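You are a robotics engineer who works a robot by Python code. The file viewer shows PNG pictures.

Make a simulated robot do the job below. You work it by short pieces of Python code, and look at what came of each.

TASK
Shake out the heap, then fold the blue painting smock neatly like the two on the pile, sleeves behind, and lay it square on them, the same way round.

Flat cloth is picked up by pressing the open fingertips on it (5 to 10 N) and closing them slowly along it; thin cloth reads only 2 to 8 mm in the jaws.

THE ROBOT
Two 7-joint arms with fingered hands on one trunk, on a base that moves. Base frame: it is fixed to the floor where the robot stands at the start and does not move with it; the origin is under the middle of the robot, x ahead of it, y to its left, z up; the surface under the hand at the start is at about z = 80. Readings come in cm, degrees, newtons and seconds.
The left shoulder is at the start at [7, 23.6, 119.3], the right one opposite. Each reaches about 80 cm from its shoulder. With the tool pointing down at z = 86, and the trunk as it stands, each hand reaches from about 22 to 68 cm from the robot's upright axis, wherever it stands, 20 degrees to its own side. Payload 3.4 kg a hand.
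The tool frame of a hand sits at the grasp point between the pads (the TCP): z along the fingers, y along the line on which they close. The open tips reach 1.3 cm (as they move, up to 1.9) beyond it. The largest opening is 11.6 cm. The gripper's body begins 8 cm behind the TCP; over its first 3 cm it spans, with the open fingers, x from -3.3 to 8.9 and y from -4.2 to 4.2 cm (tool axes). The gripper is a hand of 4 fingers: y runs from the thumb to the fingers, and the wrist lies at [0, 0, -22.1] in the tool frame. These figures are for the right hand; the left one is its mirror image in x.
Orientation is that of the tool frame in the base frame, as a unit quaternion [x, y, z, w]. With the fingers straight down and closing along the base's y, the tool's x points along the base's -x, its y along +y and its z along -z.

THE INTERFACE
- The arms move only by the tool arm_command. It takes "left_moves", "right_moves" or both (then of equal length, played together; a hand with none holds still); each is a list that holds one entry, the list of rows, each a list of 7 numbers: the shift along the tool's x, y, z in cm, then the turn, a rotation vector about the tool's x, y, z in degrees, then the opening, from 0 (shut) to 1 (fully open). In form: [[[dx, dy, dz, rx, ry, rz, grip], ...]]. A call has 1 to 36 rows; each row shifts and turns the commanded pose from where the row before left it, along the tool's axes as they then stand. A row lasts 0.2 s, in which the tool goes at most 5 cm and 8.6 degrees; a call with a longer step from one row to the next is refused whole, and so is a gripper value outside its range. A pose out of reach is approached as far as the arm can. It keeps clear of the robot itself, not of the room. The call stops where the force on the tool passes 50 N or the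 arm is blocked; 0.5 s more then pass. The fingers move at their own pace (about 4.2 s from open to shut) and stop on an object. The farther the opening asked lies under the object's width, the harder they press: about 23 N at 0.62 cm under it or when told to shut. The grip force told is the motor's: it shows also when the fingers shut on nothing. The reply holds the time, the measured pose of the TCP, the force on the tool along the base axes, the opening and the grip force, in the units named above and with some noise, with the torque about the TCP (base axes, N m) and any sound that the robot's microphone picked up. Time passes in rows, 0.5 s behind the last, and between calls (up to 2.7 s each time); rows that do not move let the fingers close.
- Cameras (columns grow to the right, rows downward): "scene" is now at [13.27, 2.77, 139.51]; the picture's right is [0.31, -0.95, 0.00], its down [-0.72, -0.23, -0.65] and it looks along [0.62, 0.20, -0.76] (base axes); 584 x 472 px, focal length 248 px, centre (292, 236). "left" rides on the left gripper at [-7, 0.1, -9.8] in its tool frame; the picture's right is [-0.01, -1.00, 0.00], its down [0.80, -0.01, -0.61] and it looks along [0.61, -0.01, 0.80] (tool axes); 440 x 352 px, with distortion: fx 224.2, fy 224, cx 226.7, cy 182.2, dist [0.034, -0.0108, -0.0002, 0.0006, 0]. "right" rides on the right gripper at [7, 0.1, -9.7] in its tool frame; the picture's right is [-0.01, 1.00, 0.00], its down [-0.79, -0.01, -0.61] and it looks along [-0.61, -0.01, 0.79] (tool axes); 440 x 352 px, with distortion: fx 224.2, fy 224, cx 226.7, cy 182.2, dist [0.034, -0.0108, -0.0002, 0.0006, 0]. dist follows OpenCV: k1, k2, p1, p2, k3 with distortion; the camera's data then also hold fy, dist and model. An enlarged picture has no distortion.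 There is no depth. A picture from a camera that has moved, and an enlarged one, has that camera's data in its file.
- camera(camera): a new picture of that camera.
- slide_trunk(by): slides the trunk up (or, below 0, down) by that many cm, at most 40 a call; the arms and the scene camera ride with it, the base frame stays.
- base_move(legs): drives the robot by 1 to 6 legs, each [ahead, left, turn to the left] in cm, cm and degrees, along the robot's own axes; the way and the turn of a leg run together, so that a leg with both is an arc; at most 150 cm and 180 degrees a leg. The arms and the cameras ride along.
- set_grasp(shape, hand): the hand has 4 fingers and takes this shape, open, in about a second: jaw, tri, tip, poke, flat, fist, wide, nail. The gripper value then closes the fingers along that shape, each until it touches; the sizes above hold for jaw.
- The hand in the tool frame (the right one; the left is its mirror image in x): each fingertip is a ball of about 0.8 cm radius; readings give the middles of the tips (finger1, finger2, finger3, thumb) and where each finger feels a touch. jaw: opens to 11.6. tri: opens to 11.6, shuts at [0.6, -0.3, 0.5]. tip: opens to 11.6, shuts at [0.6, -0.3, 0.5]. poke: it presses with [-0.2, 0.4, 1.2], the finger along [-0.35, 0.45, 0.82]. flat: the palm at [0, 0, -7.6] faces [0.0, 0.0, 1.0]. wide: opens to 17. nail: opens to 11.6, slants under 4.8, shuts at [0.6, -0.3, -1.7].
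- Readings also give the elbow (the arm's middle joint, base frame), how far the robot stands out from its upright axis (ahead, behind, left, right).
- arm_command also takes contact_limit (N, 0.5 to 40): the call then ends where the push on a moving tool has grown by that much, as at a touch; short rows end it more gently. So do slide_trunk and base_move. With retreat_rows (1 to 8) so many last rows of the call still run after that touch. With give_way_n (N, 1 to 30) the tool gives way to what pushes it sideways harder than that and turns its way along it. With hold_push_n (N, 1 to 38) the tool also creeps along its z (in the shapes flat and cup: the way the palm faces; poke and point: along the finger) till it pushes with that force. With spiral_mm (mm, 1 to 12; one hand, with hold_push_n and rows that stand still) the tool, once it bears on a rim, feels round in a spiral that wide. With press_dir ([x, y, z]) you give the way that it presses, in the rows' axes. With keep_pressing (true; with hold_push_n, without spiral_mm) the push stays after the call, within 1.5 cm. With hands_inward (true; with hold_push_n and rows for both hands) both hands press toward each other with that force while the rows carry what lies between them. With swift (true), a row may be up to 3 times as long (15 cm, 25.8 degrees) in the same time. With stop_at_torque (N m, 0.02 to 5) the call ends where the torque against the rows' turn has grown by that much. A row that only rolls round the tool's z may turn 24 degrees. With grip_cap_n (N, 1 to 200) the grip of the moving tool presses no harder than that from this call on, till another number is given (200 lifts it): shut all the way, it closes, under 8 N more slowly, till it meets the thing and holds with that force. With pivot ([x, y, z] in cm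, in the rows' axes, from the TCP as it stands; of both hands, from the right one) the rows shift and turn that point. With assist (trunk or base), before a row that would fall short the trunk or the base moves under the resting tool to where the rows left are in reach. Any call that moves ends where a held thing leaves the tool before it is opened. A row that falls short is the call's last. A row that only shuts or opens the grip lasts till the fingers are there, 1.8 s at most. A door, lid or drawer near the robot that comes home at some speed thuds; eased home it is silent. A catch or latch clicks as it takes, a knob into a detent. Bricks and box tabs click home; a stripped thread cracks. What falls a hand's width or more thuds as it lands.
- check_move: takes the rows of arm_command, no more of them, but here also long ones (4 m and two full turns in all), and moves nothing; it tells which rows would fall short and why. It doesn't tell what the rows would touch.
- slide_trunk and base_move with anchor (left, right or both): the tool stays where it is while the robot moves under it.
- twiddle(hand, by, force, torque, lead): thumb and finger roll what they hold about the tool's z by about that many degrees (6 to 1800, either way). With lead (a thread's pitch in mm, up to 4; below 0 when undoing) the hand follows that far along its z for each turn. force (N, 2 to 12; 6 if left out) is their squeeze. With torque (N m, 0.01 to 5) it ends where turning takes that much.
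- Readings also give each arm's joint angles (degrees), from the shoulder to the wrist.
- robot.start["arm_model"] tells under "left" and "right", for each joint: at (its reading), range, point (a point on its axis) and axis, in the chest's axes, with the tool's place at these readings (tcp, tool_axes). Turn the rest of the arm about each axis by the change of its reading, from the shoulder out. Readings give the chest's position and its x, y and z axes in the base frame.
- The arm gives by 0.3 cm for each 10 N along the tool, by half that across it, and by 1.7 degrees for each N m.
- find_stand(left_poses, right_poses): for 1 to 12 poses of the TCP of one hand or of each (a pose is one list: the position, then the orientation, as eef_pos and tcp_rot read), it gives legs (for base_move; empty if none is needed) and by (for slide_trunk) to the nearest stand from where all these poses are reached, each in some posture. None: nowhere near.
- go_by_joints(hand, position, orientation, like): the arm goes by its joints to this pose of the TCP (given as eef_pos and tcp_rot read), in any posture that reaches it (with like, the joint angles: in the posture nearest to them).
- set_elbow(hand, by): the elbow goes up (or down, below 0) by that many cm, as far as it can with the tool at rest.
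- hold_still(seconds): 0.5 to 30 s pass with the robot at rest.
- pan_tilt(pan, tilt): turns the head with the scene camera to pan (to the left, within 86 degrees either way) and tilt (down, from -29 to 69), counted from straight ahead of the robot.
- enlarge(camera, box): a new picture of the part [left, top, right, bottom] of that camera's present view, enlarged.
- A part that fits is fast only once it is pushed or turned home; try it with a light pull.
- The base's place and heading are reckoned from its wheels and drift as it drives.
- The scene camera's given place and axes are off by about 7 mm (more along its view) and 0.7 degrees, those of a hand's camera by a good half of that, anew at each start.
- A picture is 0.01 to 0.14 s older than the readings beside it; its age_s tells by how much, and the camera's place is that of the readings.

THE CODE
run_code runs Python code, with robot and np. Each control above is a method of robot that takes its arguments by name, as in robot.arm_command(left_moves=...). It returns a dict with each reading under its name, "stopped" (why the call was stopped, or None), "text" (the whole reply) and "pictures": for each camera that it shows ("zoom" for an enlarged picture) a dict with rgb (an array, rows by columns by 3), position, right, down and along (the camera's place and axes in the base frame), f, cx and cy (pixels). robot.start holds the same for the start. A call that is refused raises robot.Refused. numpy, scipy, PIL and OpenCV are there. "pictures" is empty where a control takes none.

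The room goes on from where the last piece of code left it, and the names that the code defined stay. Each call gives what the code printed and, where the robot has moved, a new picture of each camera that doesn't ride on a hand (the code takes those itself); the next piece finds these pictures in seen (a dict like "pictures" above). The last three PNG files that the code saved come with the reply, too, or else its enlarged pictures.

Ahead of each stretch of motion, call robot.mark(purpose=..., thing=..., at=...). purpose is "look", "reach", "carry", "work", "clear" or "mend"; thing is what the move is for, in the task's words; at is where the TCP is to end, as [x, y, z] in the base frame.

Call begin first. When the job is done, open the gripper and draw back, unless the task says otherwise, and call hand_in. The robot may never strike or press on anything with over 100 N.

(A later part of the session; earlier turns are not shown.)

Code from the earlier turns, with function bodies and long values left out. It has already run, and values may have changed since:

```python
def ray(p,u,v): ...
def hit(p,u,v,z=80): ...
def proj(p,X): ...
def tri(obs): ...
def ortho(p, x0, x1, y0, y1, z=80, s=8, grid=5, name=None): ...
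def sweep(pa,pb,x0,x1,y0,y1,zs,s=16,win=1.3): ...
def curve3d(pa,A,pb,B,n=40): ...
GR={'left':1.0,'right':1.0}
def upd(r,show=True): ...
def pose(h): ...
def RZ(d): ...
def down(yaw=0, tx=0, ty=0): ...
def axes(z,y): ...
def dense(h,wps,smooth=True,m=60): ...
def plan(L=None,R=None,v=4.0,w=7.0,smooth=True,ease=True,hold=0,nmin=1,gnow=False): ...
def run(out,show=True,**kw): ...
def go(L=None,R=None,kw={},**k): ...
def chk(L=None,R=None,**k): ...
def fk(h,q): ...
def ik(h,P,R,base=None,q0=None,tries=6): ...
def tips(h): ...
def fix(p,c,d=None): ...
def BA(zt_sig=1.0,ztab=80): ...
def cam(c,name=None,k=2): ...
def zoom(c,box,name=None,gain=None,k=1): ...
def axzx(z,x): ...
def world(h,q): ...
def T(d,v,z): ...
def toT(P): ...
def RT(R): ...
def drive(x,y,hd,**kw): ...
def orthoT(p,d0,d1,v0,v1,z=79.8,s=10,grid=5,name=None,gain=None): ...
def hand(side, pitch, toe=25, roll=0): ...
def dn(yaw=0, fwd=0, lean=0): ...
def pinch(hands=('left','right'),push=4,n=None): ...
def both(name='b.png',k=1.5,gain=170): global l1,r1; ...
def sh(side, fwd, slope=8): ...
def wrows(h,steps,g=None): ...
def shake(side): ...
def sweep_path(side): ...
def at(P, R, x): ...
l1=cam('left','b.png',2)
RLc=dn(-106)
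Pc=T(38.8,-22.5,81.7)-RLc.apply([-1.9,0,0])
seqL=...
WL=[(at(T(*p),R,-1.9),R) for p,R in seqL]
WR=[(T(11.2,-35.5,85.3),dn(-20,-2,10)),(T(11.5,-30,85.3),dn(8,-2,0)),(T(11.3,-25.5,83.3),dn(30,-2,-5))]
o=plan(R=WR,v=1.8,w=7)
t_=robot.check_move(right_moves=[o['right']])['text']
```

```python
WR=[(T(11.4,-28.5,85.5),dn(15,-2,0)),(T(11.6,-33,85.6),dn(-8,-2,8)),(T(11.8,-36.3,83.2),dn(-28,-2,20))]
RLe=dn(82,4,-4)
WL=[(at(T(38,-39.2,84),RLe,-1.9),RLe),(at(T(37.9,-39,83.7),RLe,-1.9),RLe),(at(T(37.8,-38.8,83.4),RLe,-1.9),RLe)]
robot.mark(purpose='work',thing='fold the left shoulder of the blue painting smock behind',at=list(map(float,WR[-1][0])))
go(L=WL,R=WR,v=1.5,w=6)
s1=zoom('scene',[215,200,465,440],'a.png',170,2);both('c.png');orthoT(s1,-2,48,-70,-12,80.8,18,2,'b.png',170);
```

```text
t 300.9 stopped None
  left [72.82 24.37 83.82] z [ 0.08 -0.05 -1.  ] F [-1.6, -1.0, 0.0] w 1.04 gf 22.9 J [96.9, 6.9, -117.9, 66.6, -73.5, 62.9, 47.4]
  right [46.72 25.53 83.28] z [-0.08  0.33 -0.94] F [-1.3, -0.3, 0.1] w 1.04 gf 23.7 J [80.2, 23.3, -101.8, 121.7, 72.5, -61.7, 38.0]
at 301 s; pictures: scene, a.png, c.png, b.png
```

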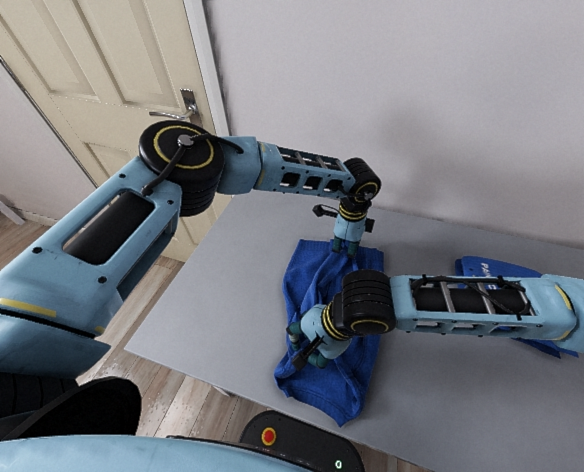

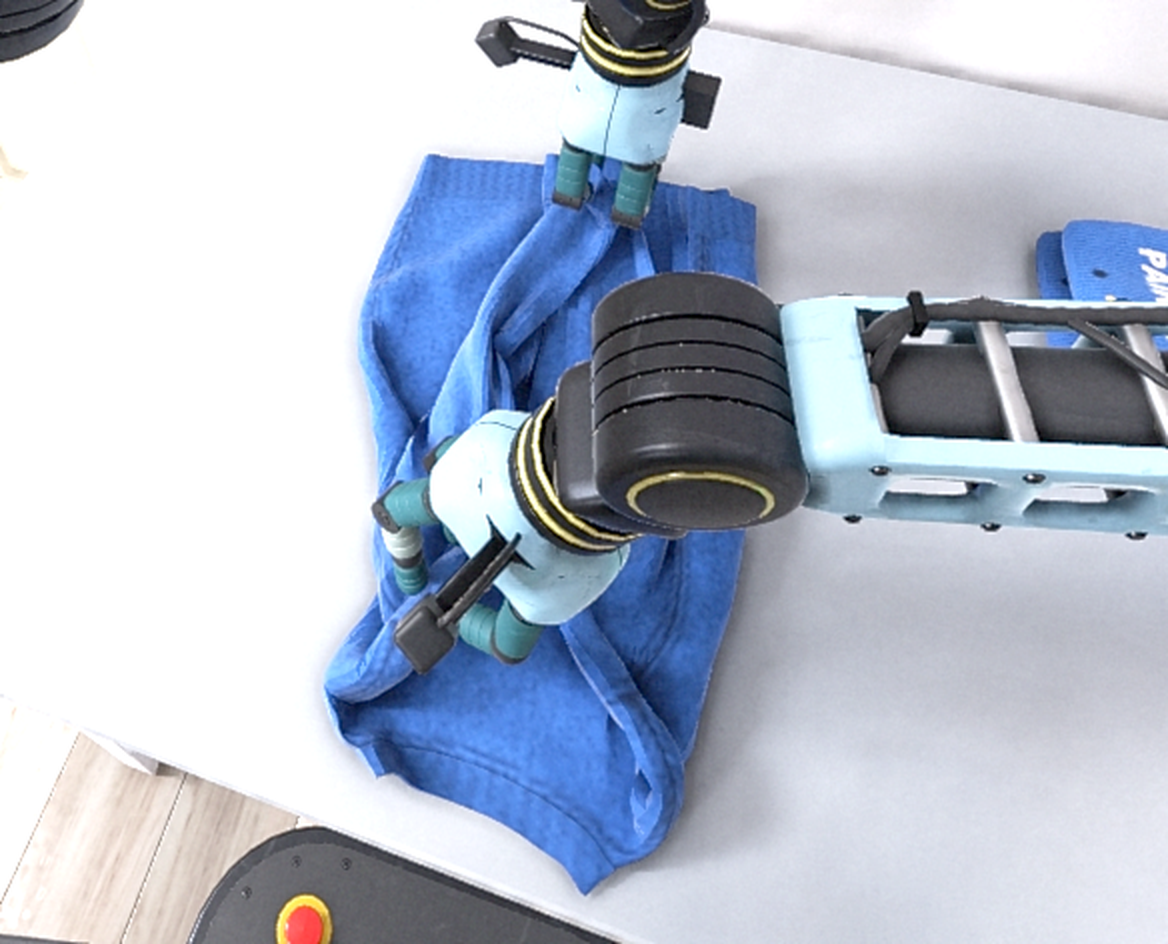

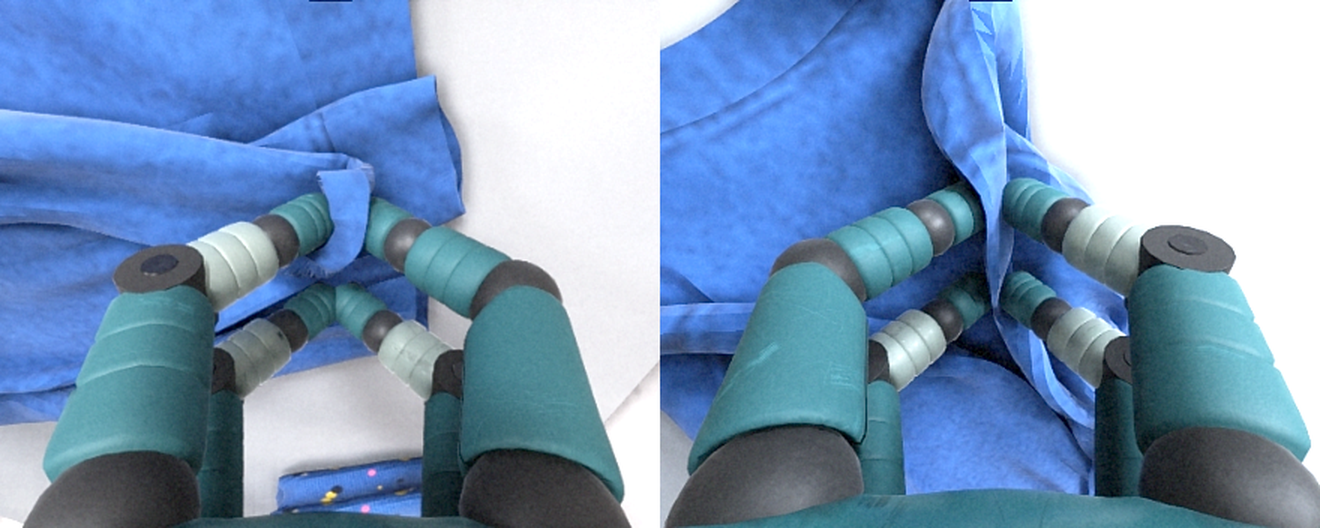

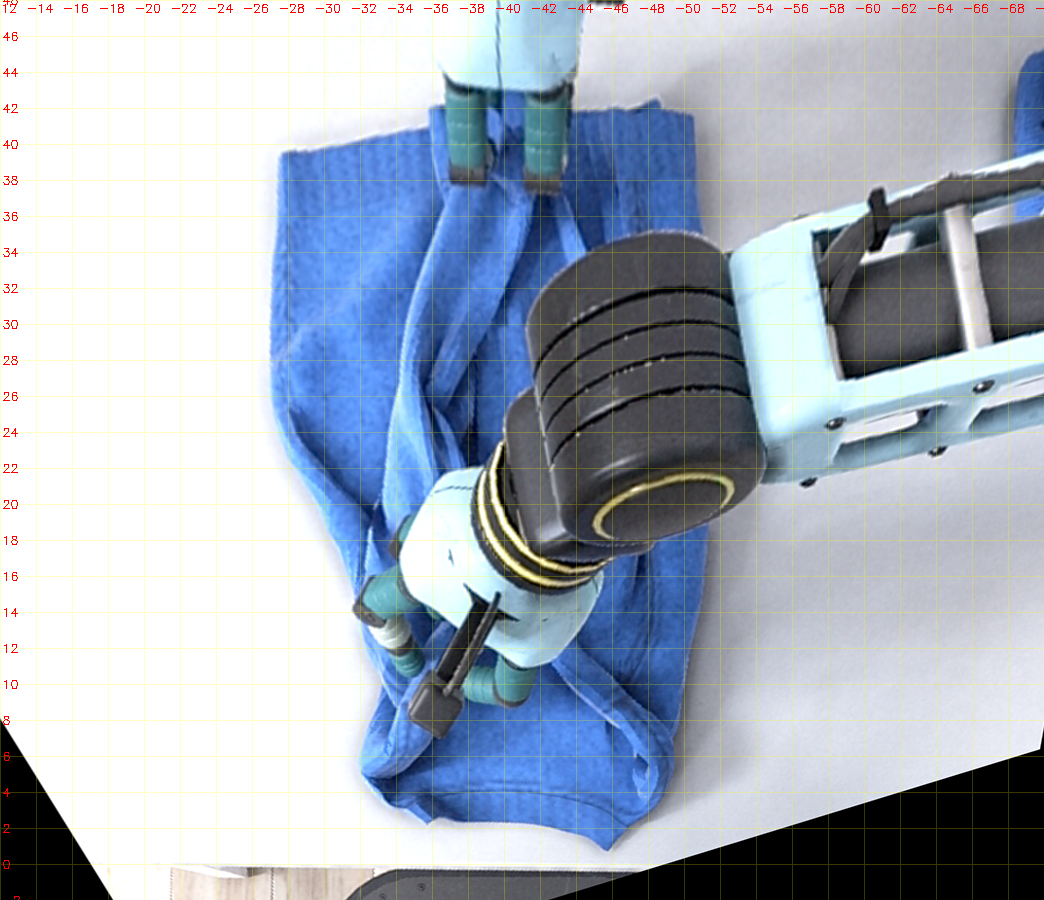

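```python
seqL=[((39.3,-40.5,90),dn(86,6,-4)),((39.2,-45.3,90),dn(92,8,-8)),((38.7,-45,86),dn(90,8,-6)),((38.4,-44,83.4),dn(86,8,-6))]
WL=[(at(T(*p),R,-1.9),R) for p,R in seqL]
o=plan(L=WL,v=1.6,w=6)
t_=robot.check_move(left_moves=[o['left']])['text'];print(t_)
if 'every row is in reach' in t_:
    robot.mark(purpose='work',thing='lay the left sleeve of the blue painting smock down the back',at=list(map(float,WL[-1][0])))
    run(o)
    s1=zoom('scene',[215,200,465,440],'a.png',170,2);both('c.png');orthoT(s1,-2,48,-70,-12,80.8,18,2,'b.png',170);
```

```text
every row is in reach
left fingertips at the last pose, as now bent (base frame): [[73.4, 21.1, 83.4], [73.7, 17.4, 83.8], [74.7, 17.4, 84.0], [75.0, 21.1, 83.7]]
t 304.2 stopped None
  left [74.11 19.26 83.91] z [ 0.15 -0.09 -0.98] F [-1.4, -1.0, 0.1] w 1.04 gf 22.7 J [96.2, -0.6, -118.6, 61.2, -73.5, 58.9, 54.8]
  right [46.73 25.53 83.28] z [-0.08  0.33 -0.94] F [-1.0, -0.4, -0.7] w 1.04 gf 22.7 J [80.1, 23.3, -101.8, 121.7, 72.4, -61.7, 38.0]
at 304 s; pictures: scene, a.png, c.png, b.png
```

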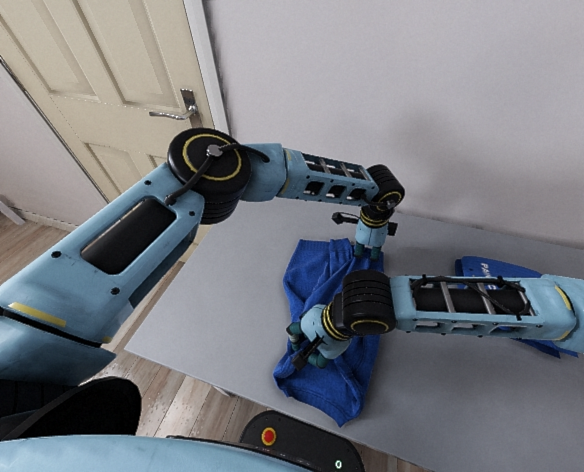

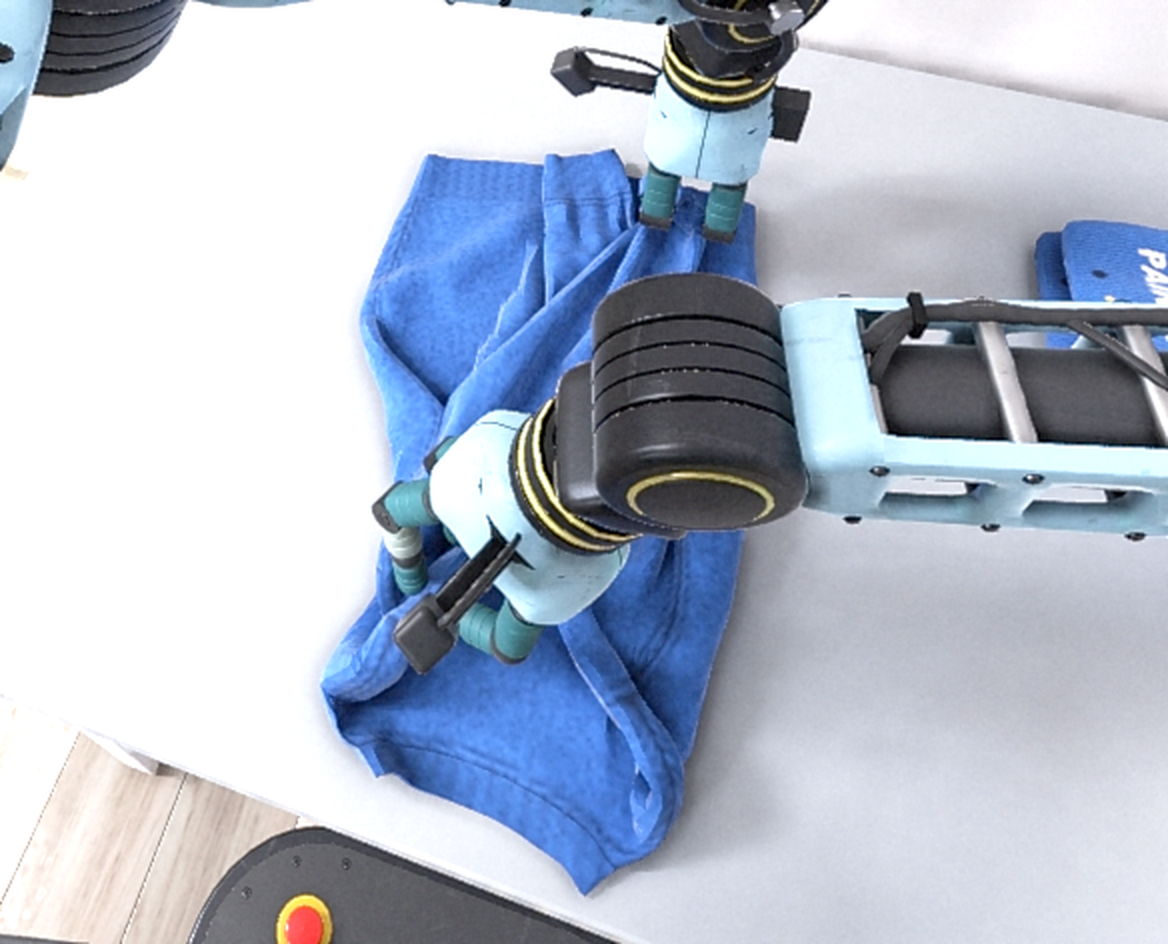

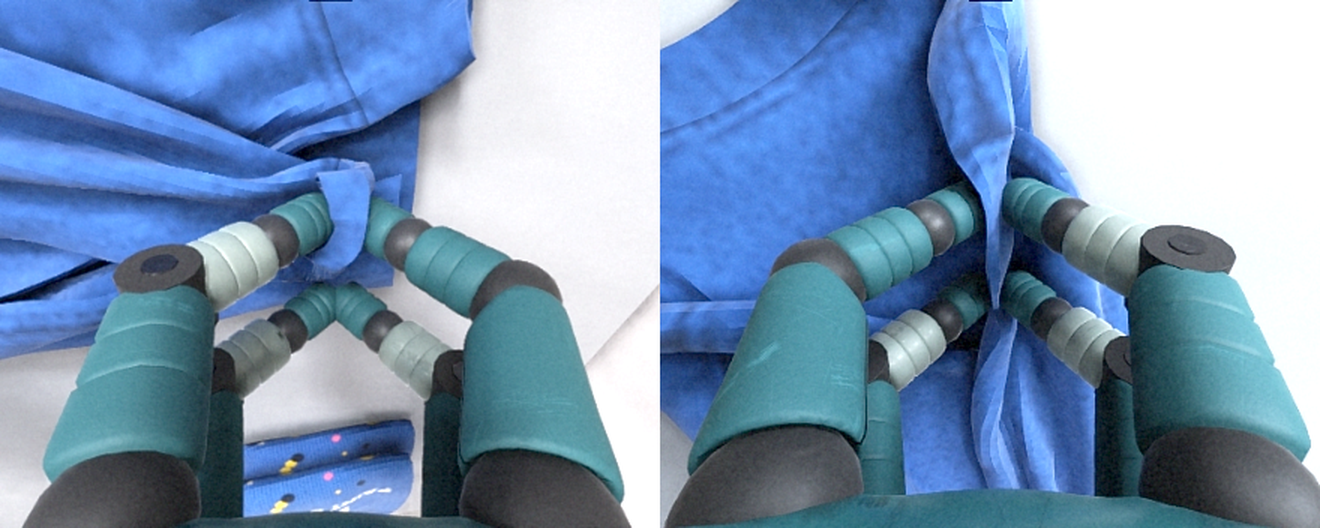

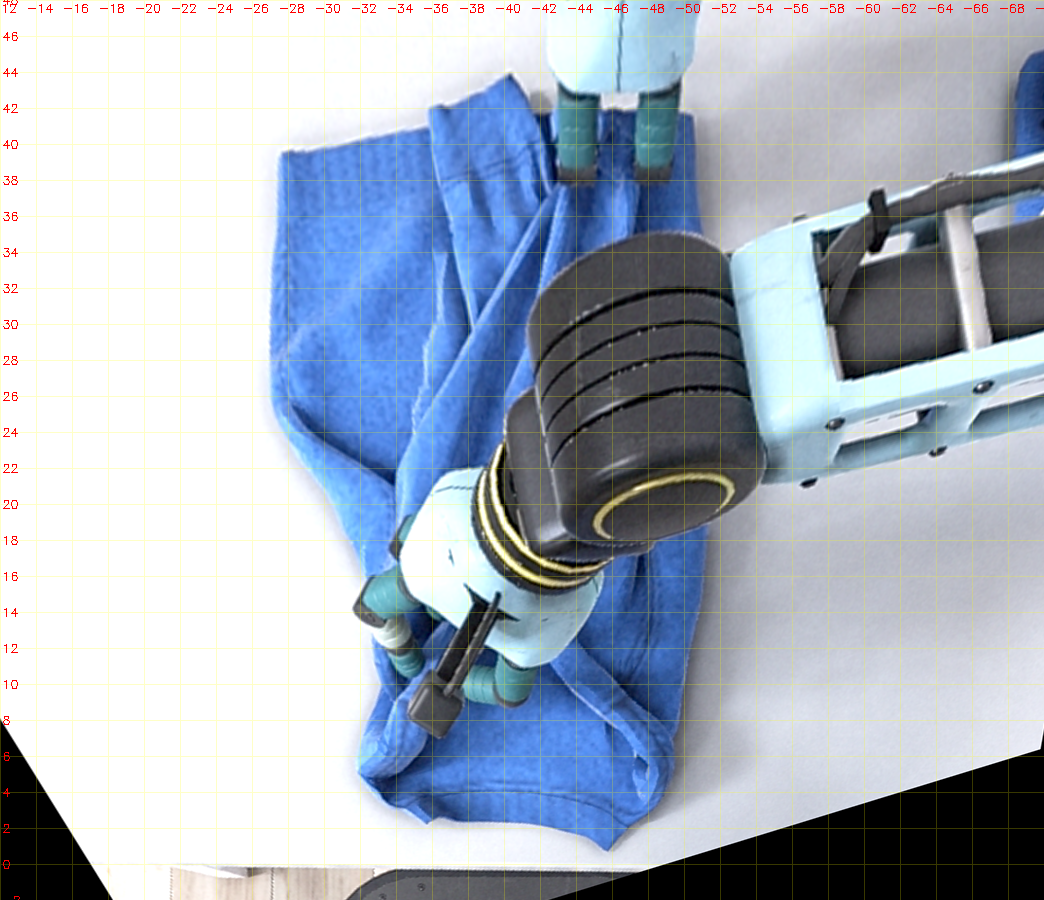

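```python
run({'left':[[0,0,0,0,0,0,.22]]},show=False)
robot.mark(purpose='reach',thing='left hem corner of the blue painting smock',at=list(map(float,T(35.5,-28.8,81.5))))
P_,R_=pose('left')
WL=[(P_+[0,0,5],dn(80,7,-5),.27),(T(37,-36,90),dn(40,3,-2)),(T(35.5,-28.8,86),dn(0,0,0))]
go(L=WL,v=2.5,w=7.5)
both('c.png');orthoT(l1,24,44,-40,-20,80.4,36,2,'b.png',170);
```

```text
t 308.9 stopped None
  left [69.39 36.05 86.01] z [-0. -0. -1.] F [0.0, -0.7, 0.4] w 3.02 gf 0.0 J [100.1, 27.0, -115.6, 81.6, -77.3, 70.9, -39.9]
  right [46.73 25.57 83.24] z [-0.08  0.33 -0.94] F [-1.3, -0.6, -0.1] w 1.04 gf 22.9 J [80.1, 23.3, -101.8, 121.7, 72.4, -61.7, 37.9]
at 309 s; pictures: scene, c.png, b.png
```

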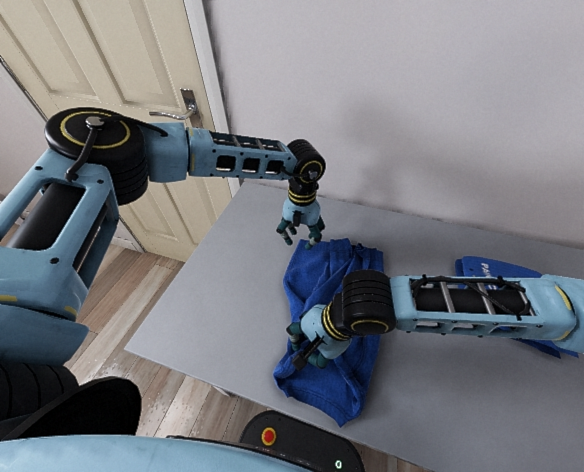

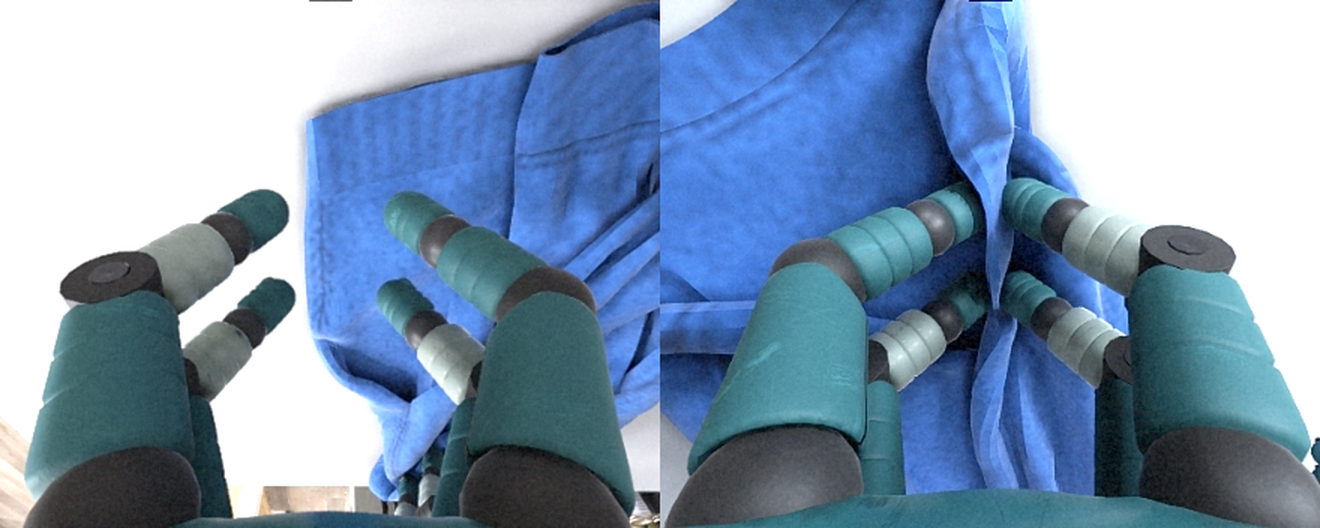

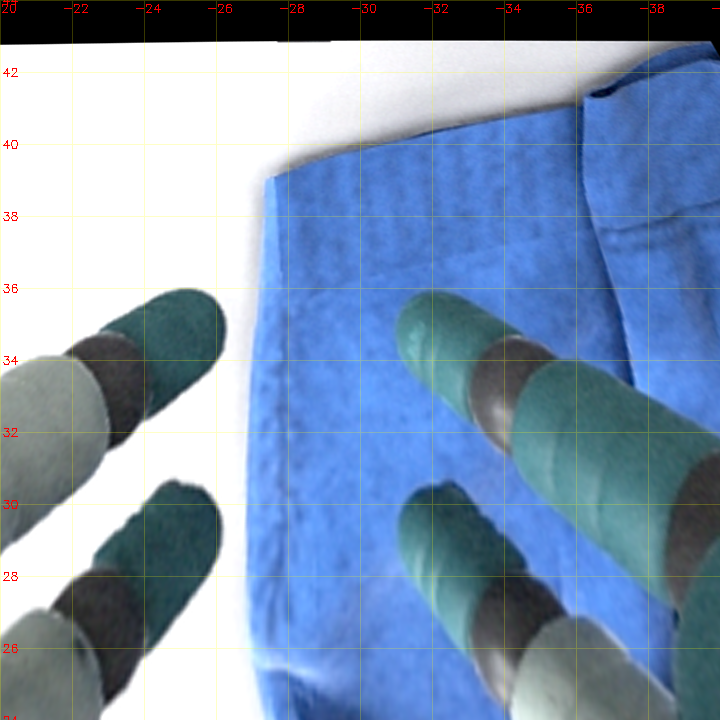

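```python
s1=zoom('scene',[215,200,465,440],'a.png',170,2);orthoT(s1,-2,48,-70,-12,80.8,18,2,'b.png',170)
l1=cam('left','c.png',2)
print(toT(pose('left')[0]),toT(pose('right')[0]),GR)
```

```text
[ 35.56 -28.7   86.01] [ 11.79 -36.34  83.24] {'left': 0.27, 'right': 0.0}
at 309 s; pictures: a.png, b.png, c.png
```

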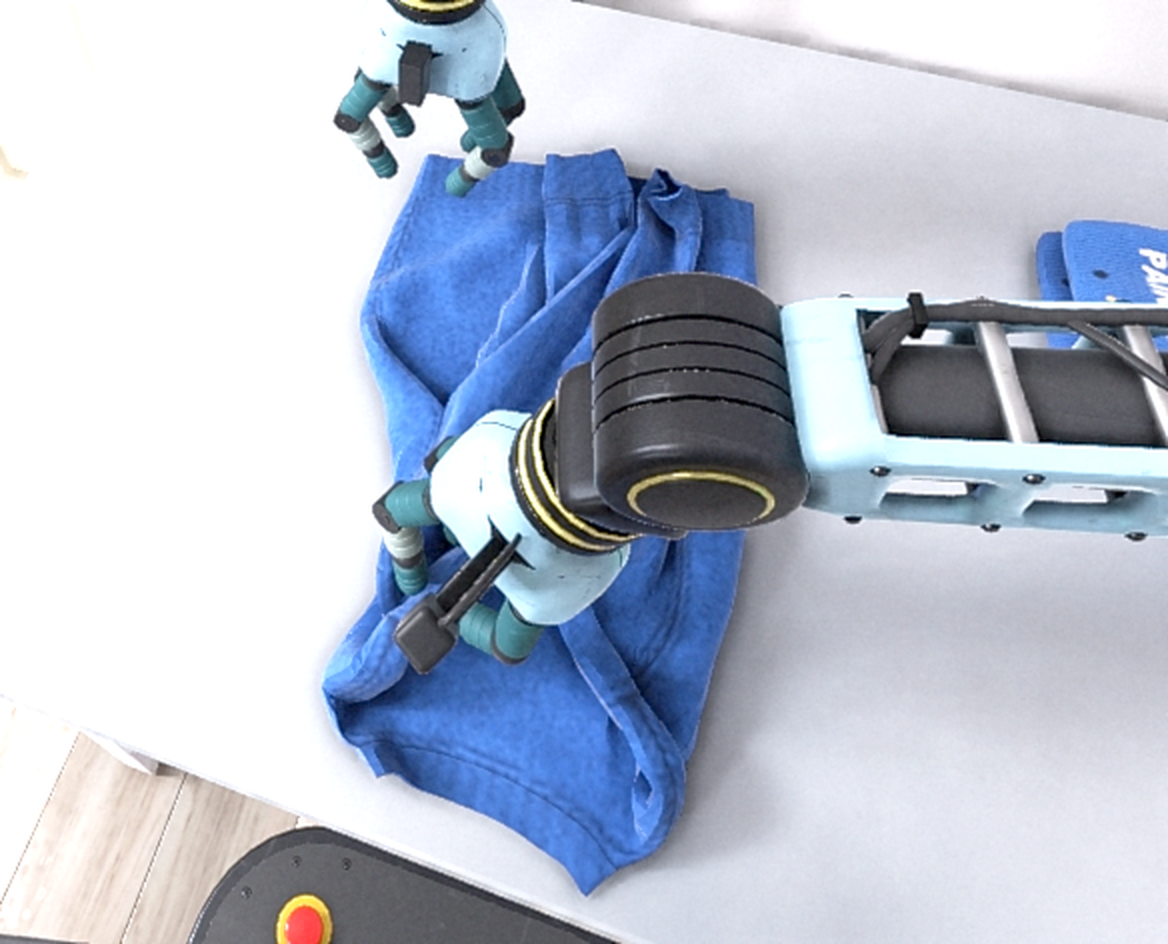

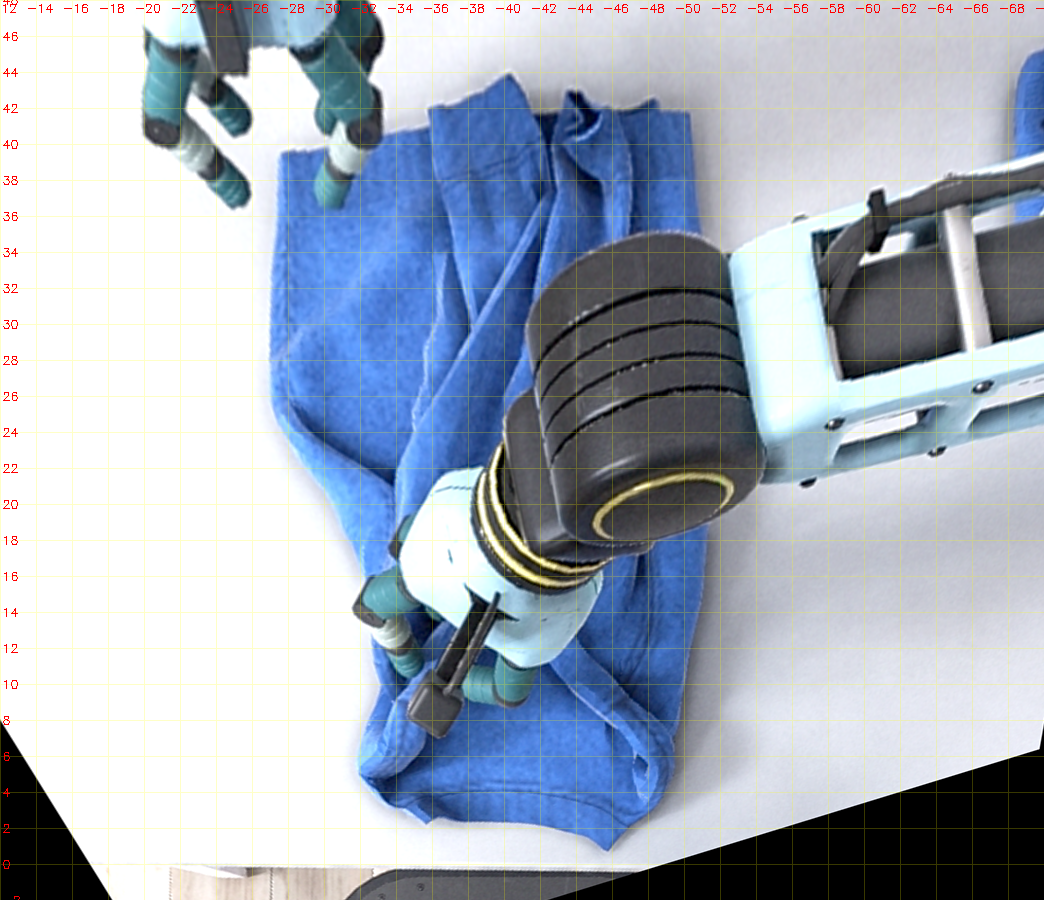

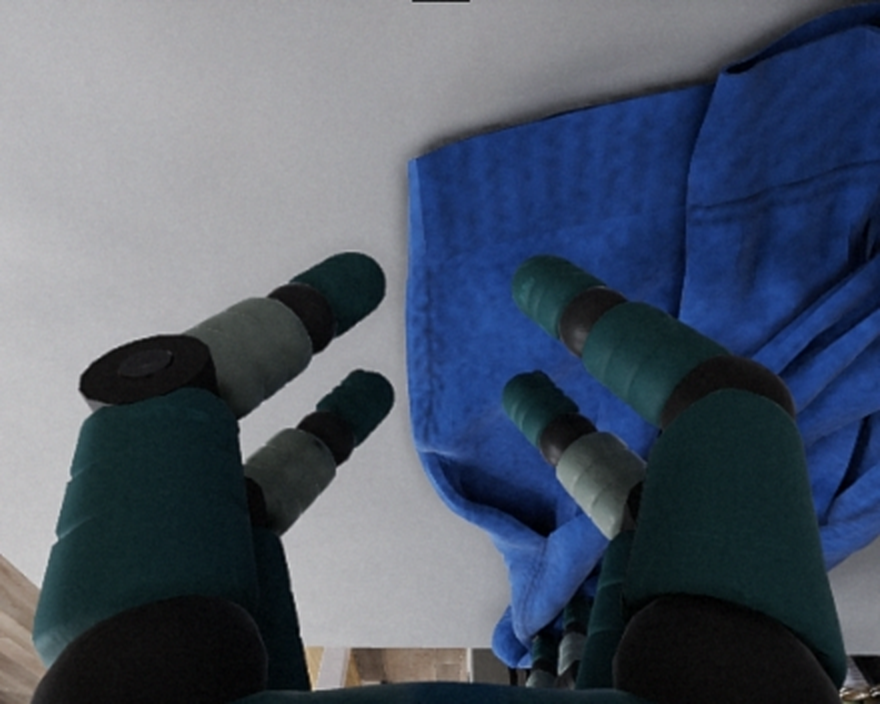

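```python
robot.mark(purpose='reach',thing='left side edge of the smock',at=list(map(float,T(35.5,-28.5,81.4))))
go(L=[(T(35.5,-28.5,81.7),dn(0,0,0),0.27)],v=2.0)
run({'left':[[0,0,0,0,0,0,0.27]]*3},hold_push_n=6)
pinch(('left',),push=6,n=3)
l1=cam('left','c.png',2)
print(toT(pose('left')[0]))
```

```text
t 310.5 stopped None
  left [69.36 36.24 81.67] z [ 0.  0. -1.] F [-0.5, -0.4, 0.5] w 3.02 gf 0.0 J [95.4, 25.9, -117.2, 79.6, -80.3, 66.5, -39.6]
  right [46.72 25.57 83.25] z [-0.08  0.33 -0.94] F [-1.4, -0.5, -0.3] w 1.04 gf 23.2 J [80.1, 23.3, -101.8, 121.7, 72.4, -61.7, 37.9]
t 311.3 stopped None
  left [69.36 36.17 81.51] z [ 0. -0. -1.] F [-0.8, -0.2, 5.4] w 3.02 gf 0.1 J [95.1, 25.7, -117.2, 79.3, -80.4, 66.2, -39.8]
  right [46.69 25.55 83.26] z [-0.08  0.33 -0.94] F [-1.3, -0.4, -0.2] w 1.04 gf 23.3 J [80.1, 23.3, -101.8, 121.6, 72.5, -61.7, 37.9]
t 313.5 stopped None
  left [69.33 36.19 81.25] z [ 0.01  0.   -1.  ] F [-0.6, 0.2, 5.4] w 1.4 gf 23.3 J [94.9, 25.7, -117.3, 79.3, -80.6, 66.0, -39.6]
  right [46.71 25.56 83.25] z [-0.08  0.33 -0.94] F [-1.4, -0.2, -0.3] w 1.04 gf 23.6 J [80.1, 23.3, -101.8, 121.6, 72.5, -61.7, 37.9]
left [[-1.9, 0.56, 0.07], [1.92, 0.65, 0.08], [1.86, -0.65, 0.13], [-1.89, -0.99, 0.24]] None
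[ 35.52 -28.55  81.25]
at 314 s; pictures: scene, c.png
```

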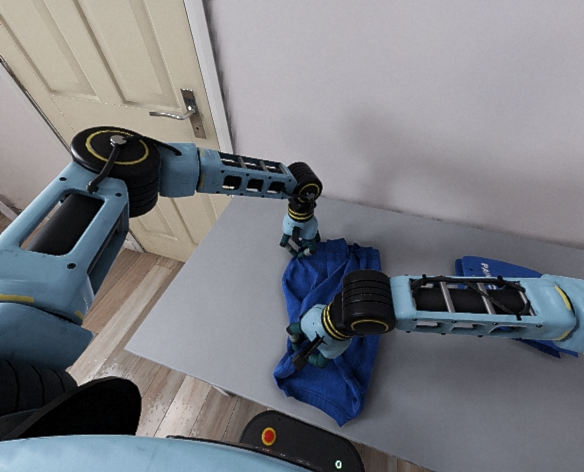

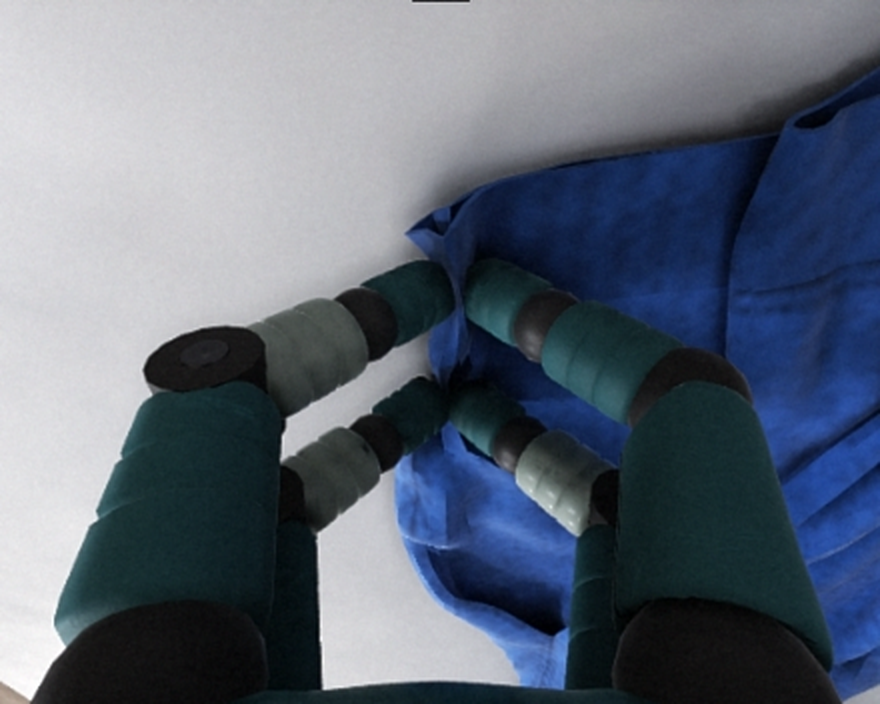

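```python
robot.mark(purpose='work',thing='left side of the smock',at=list(map(float,T(37.3,-36.5,84))))
o=plan(L=[(T(36,-29.8,84.2),dn(0,0,3),0),(T(36.6,-32.8,85.6),dn(0,0,10),0),(T(37.3,-36.3,84.6),dn(0,0,18),0)],v=2.0,w=5)
t_=robot.check_move(left_moves=[o['left']])['text'];print(t_)
if 'every row is in reach' in t_: run(o)
s1=zoom('scene',[215,200,465,440],'a.png',170,2);orthoT(s1,-2,48,-70,-12,80.8,18,2,'b.png',170)
l1=cam('left','c.png',2)
```

```text
every row is in reach
left fingertips at the last pose, as now bent (base frame): [[73.9, 29.6, 84.4], [70.1, 29.2, 84.4], [70.3, 27.9, 84.0], [74.1, 28.1, 83.8]]
t 315.9 stopped None
  left [72.09 28.66 84.34] z [-0.04  0.31 -0.95] F [-1.2, -0.2, 0.4] w 1.4 gf 22.5 J [93.5, -3.7, -118.3, 51.3, -80.0, 84.7, -37.0]
  right [46.73 25.52 83.25] z [-0.08  0.33 -0.94] F [-1.4, -0.2, -0.3] w 1.04 gf 23.3 J [80.2, 23.3, -101.8, 121.7, 72.4, -61.7, 38.0]
at 316 s; pictures: scene, a.png, b.png, c.png
```

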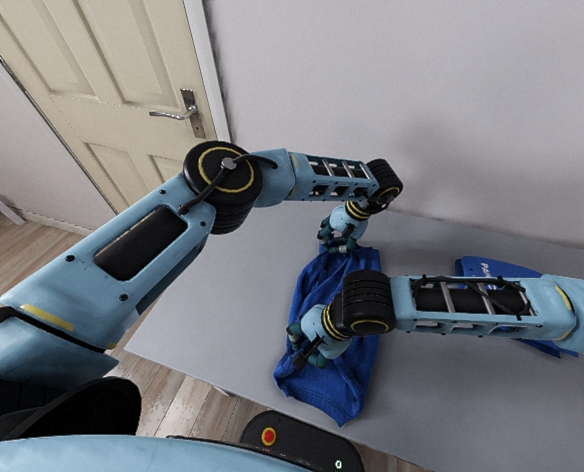

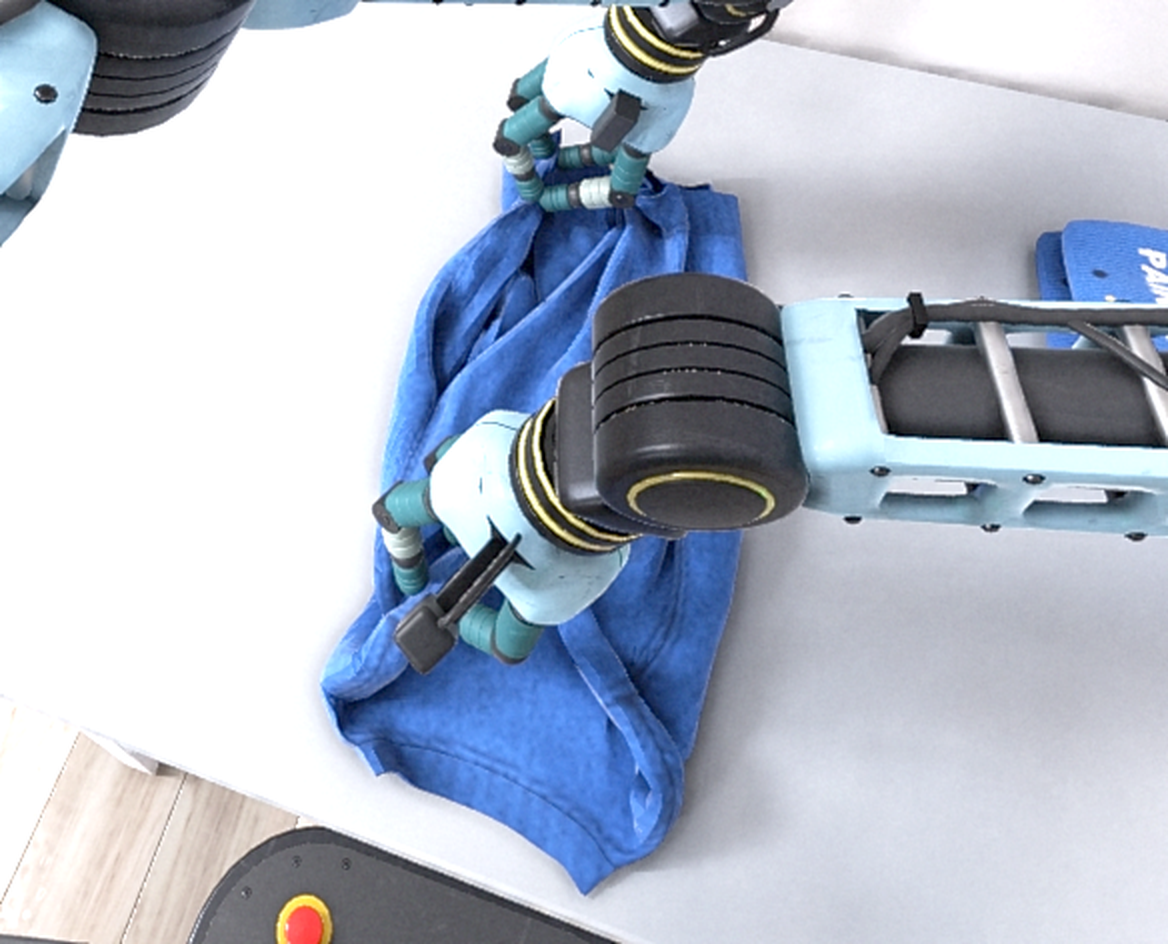

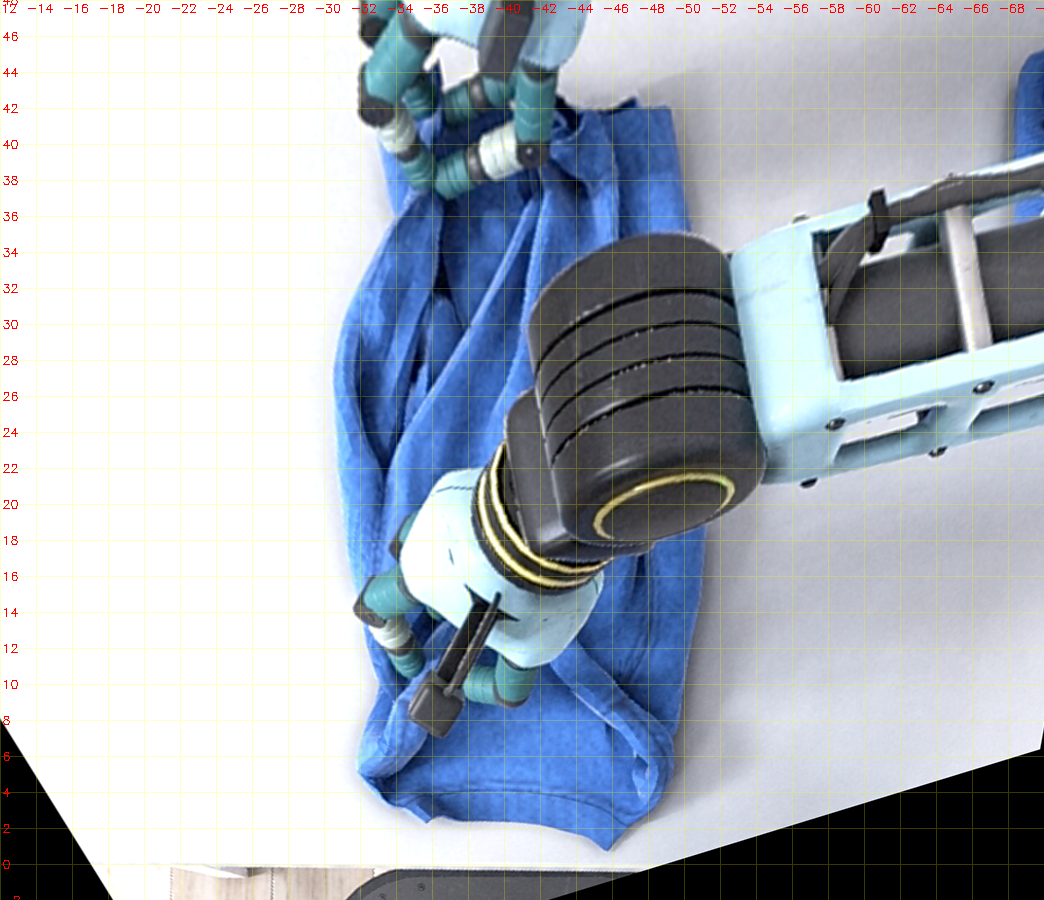

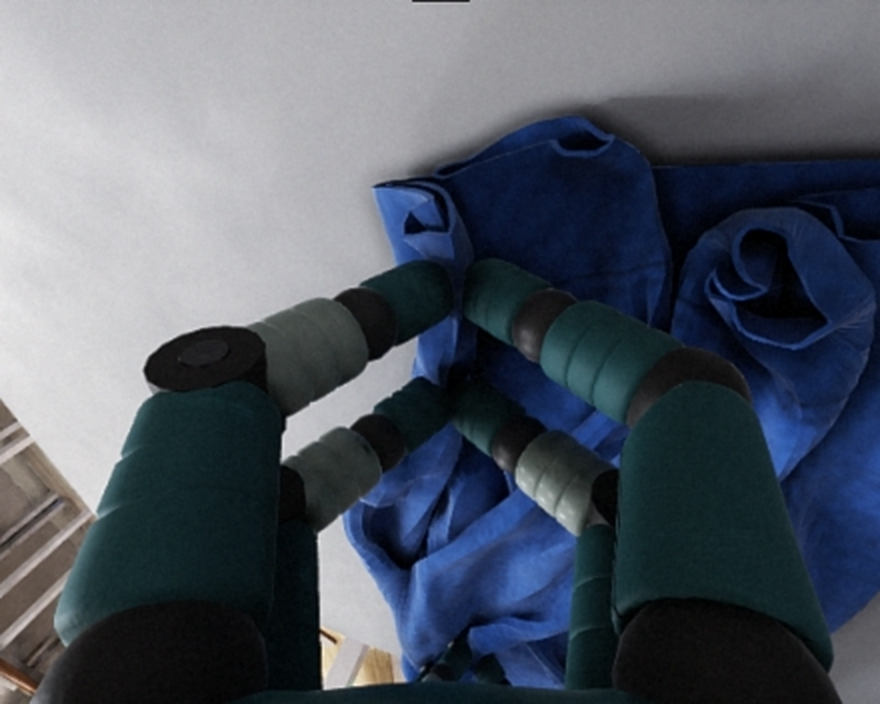

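```python
robot.mark(purpose='work',thing='left side of the smock',at=list(map(float,T(38.8,-38.6,83.6))))
o=plan(L=[(T(38.8,-38.6,83.8),dn(0,2,20),0)],v=1.2,w=5)
t_=robot.check_move(left_moves=[o['left']])['text'];print(t_)
if 'every row is in reach' in t_: run(o)
s1=zoom('scene',[215,200,465,440],'a.png',170,2);orthoT(s1,-2,48,-70,-12,80.8,18,2,'b.png',170)
l1=cam('left','c.png',2)
```

```text
every row is in reach
left fingertips at the last pose, as now bent (base frame): [[75.6, 27.5, 83.9], [71.9, 27.1, 83.8], [72.0, 25.8, 83.4], [75.8, 26.0, 83.3]]
t 317.4 stopped None
  left [73.86 26.59 83.77] z [-0.01  0.34 -0.94] F [-1.6, -0.2, 0.6] w 1.4 gf 22.8 J [89.1, -13.4, -119.4, 35.6, -81.4, 86.1, -41.8]
  right [46.74 25.51 83.25] z [-0.08  0.33 -0.94] F [-1.2, -0.3, -0.4] w 1.04 gf 22.8 J [80.2, 23.3, -101.8, 121.7, 72.4, -61.7, 38.0]
at 318 s; pictures: scene, a.png, b.png, c.png
```

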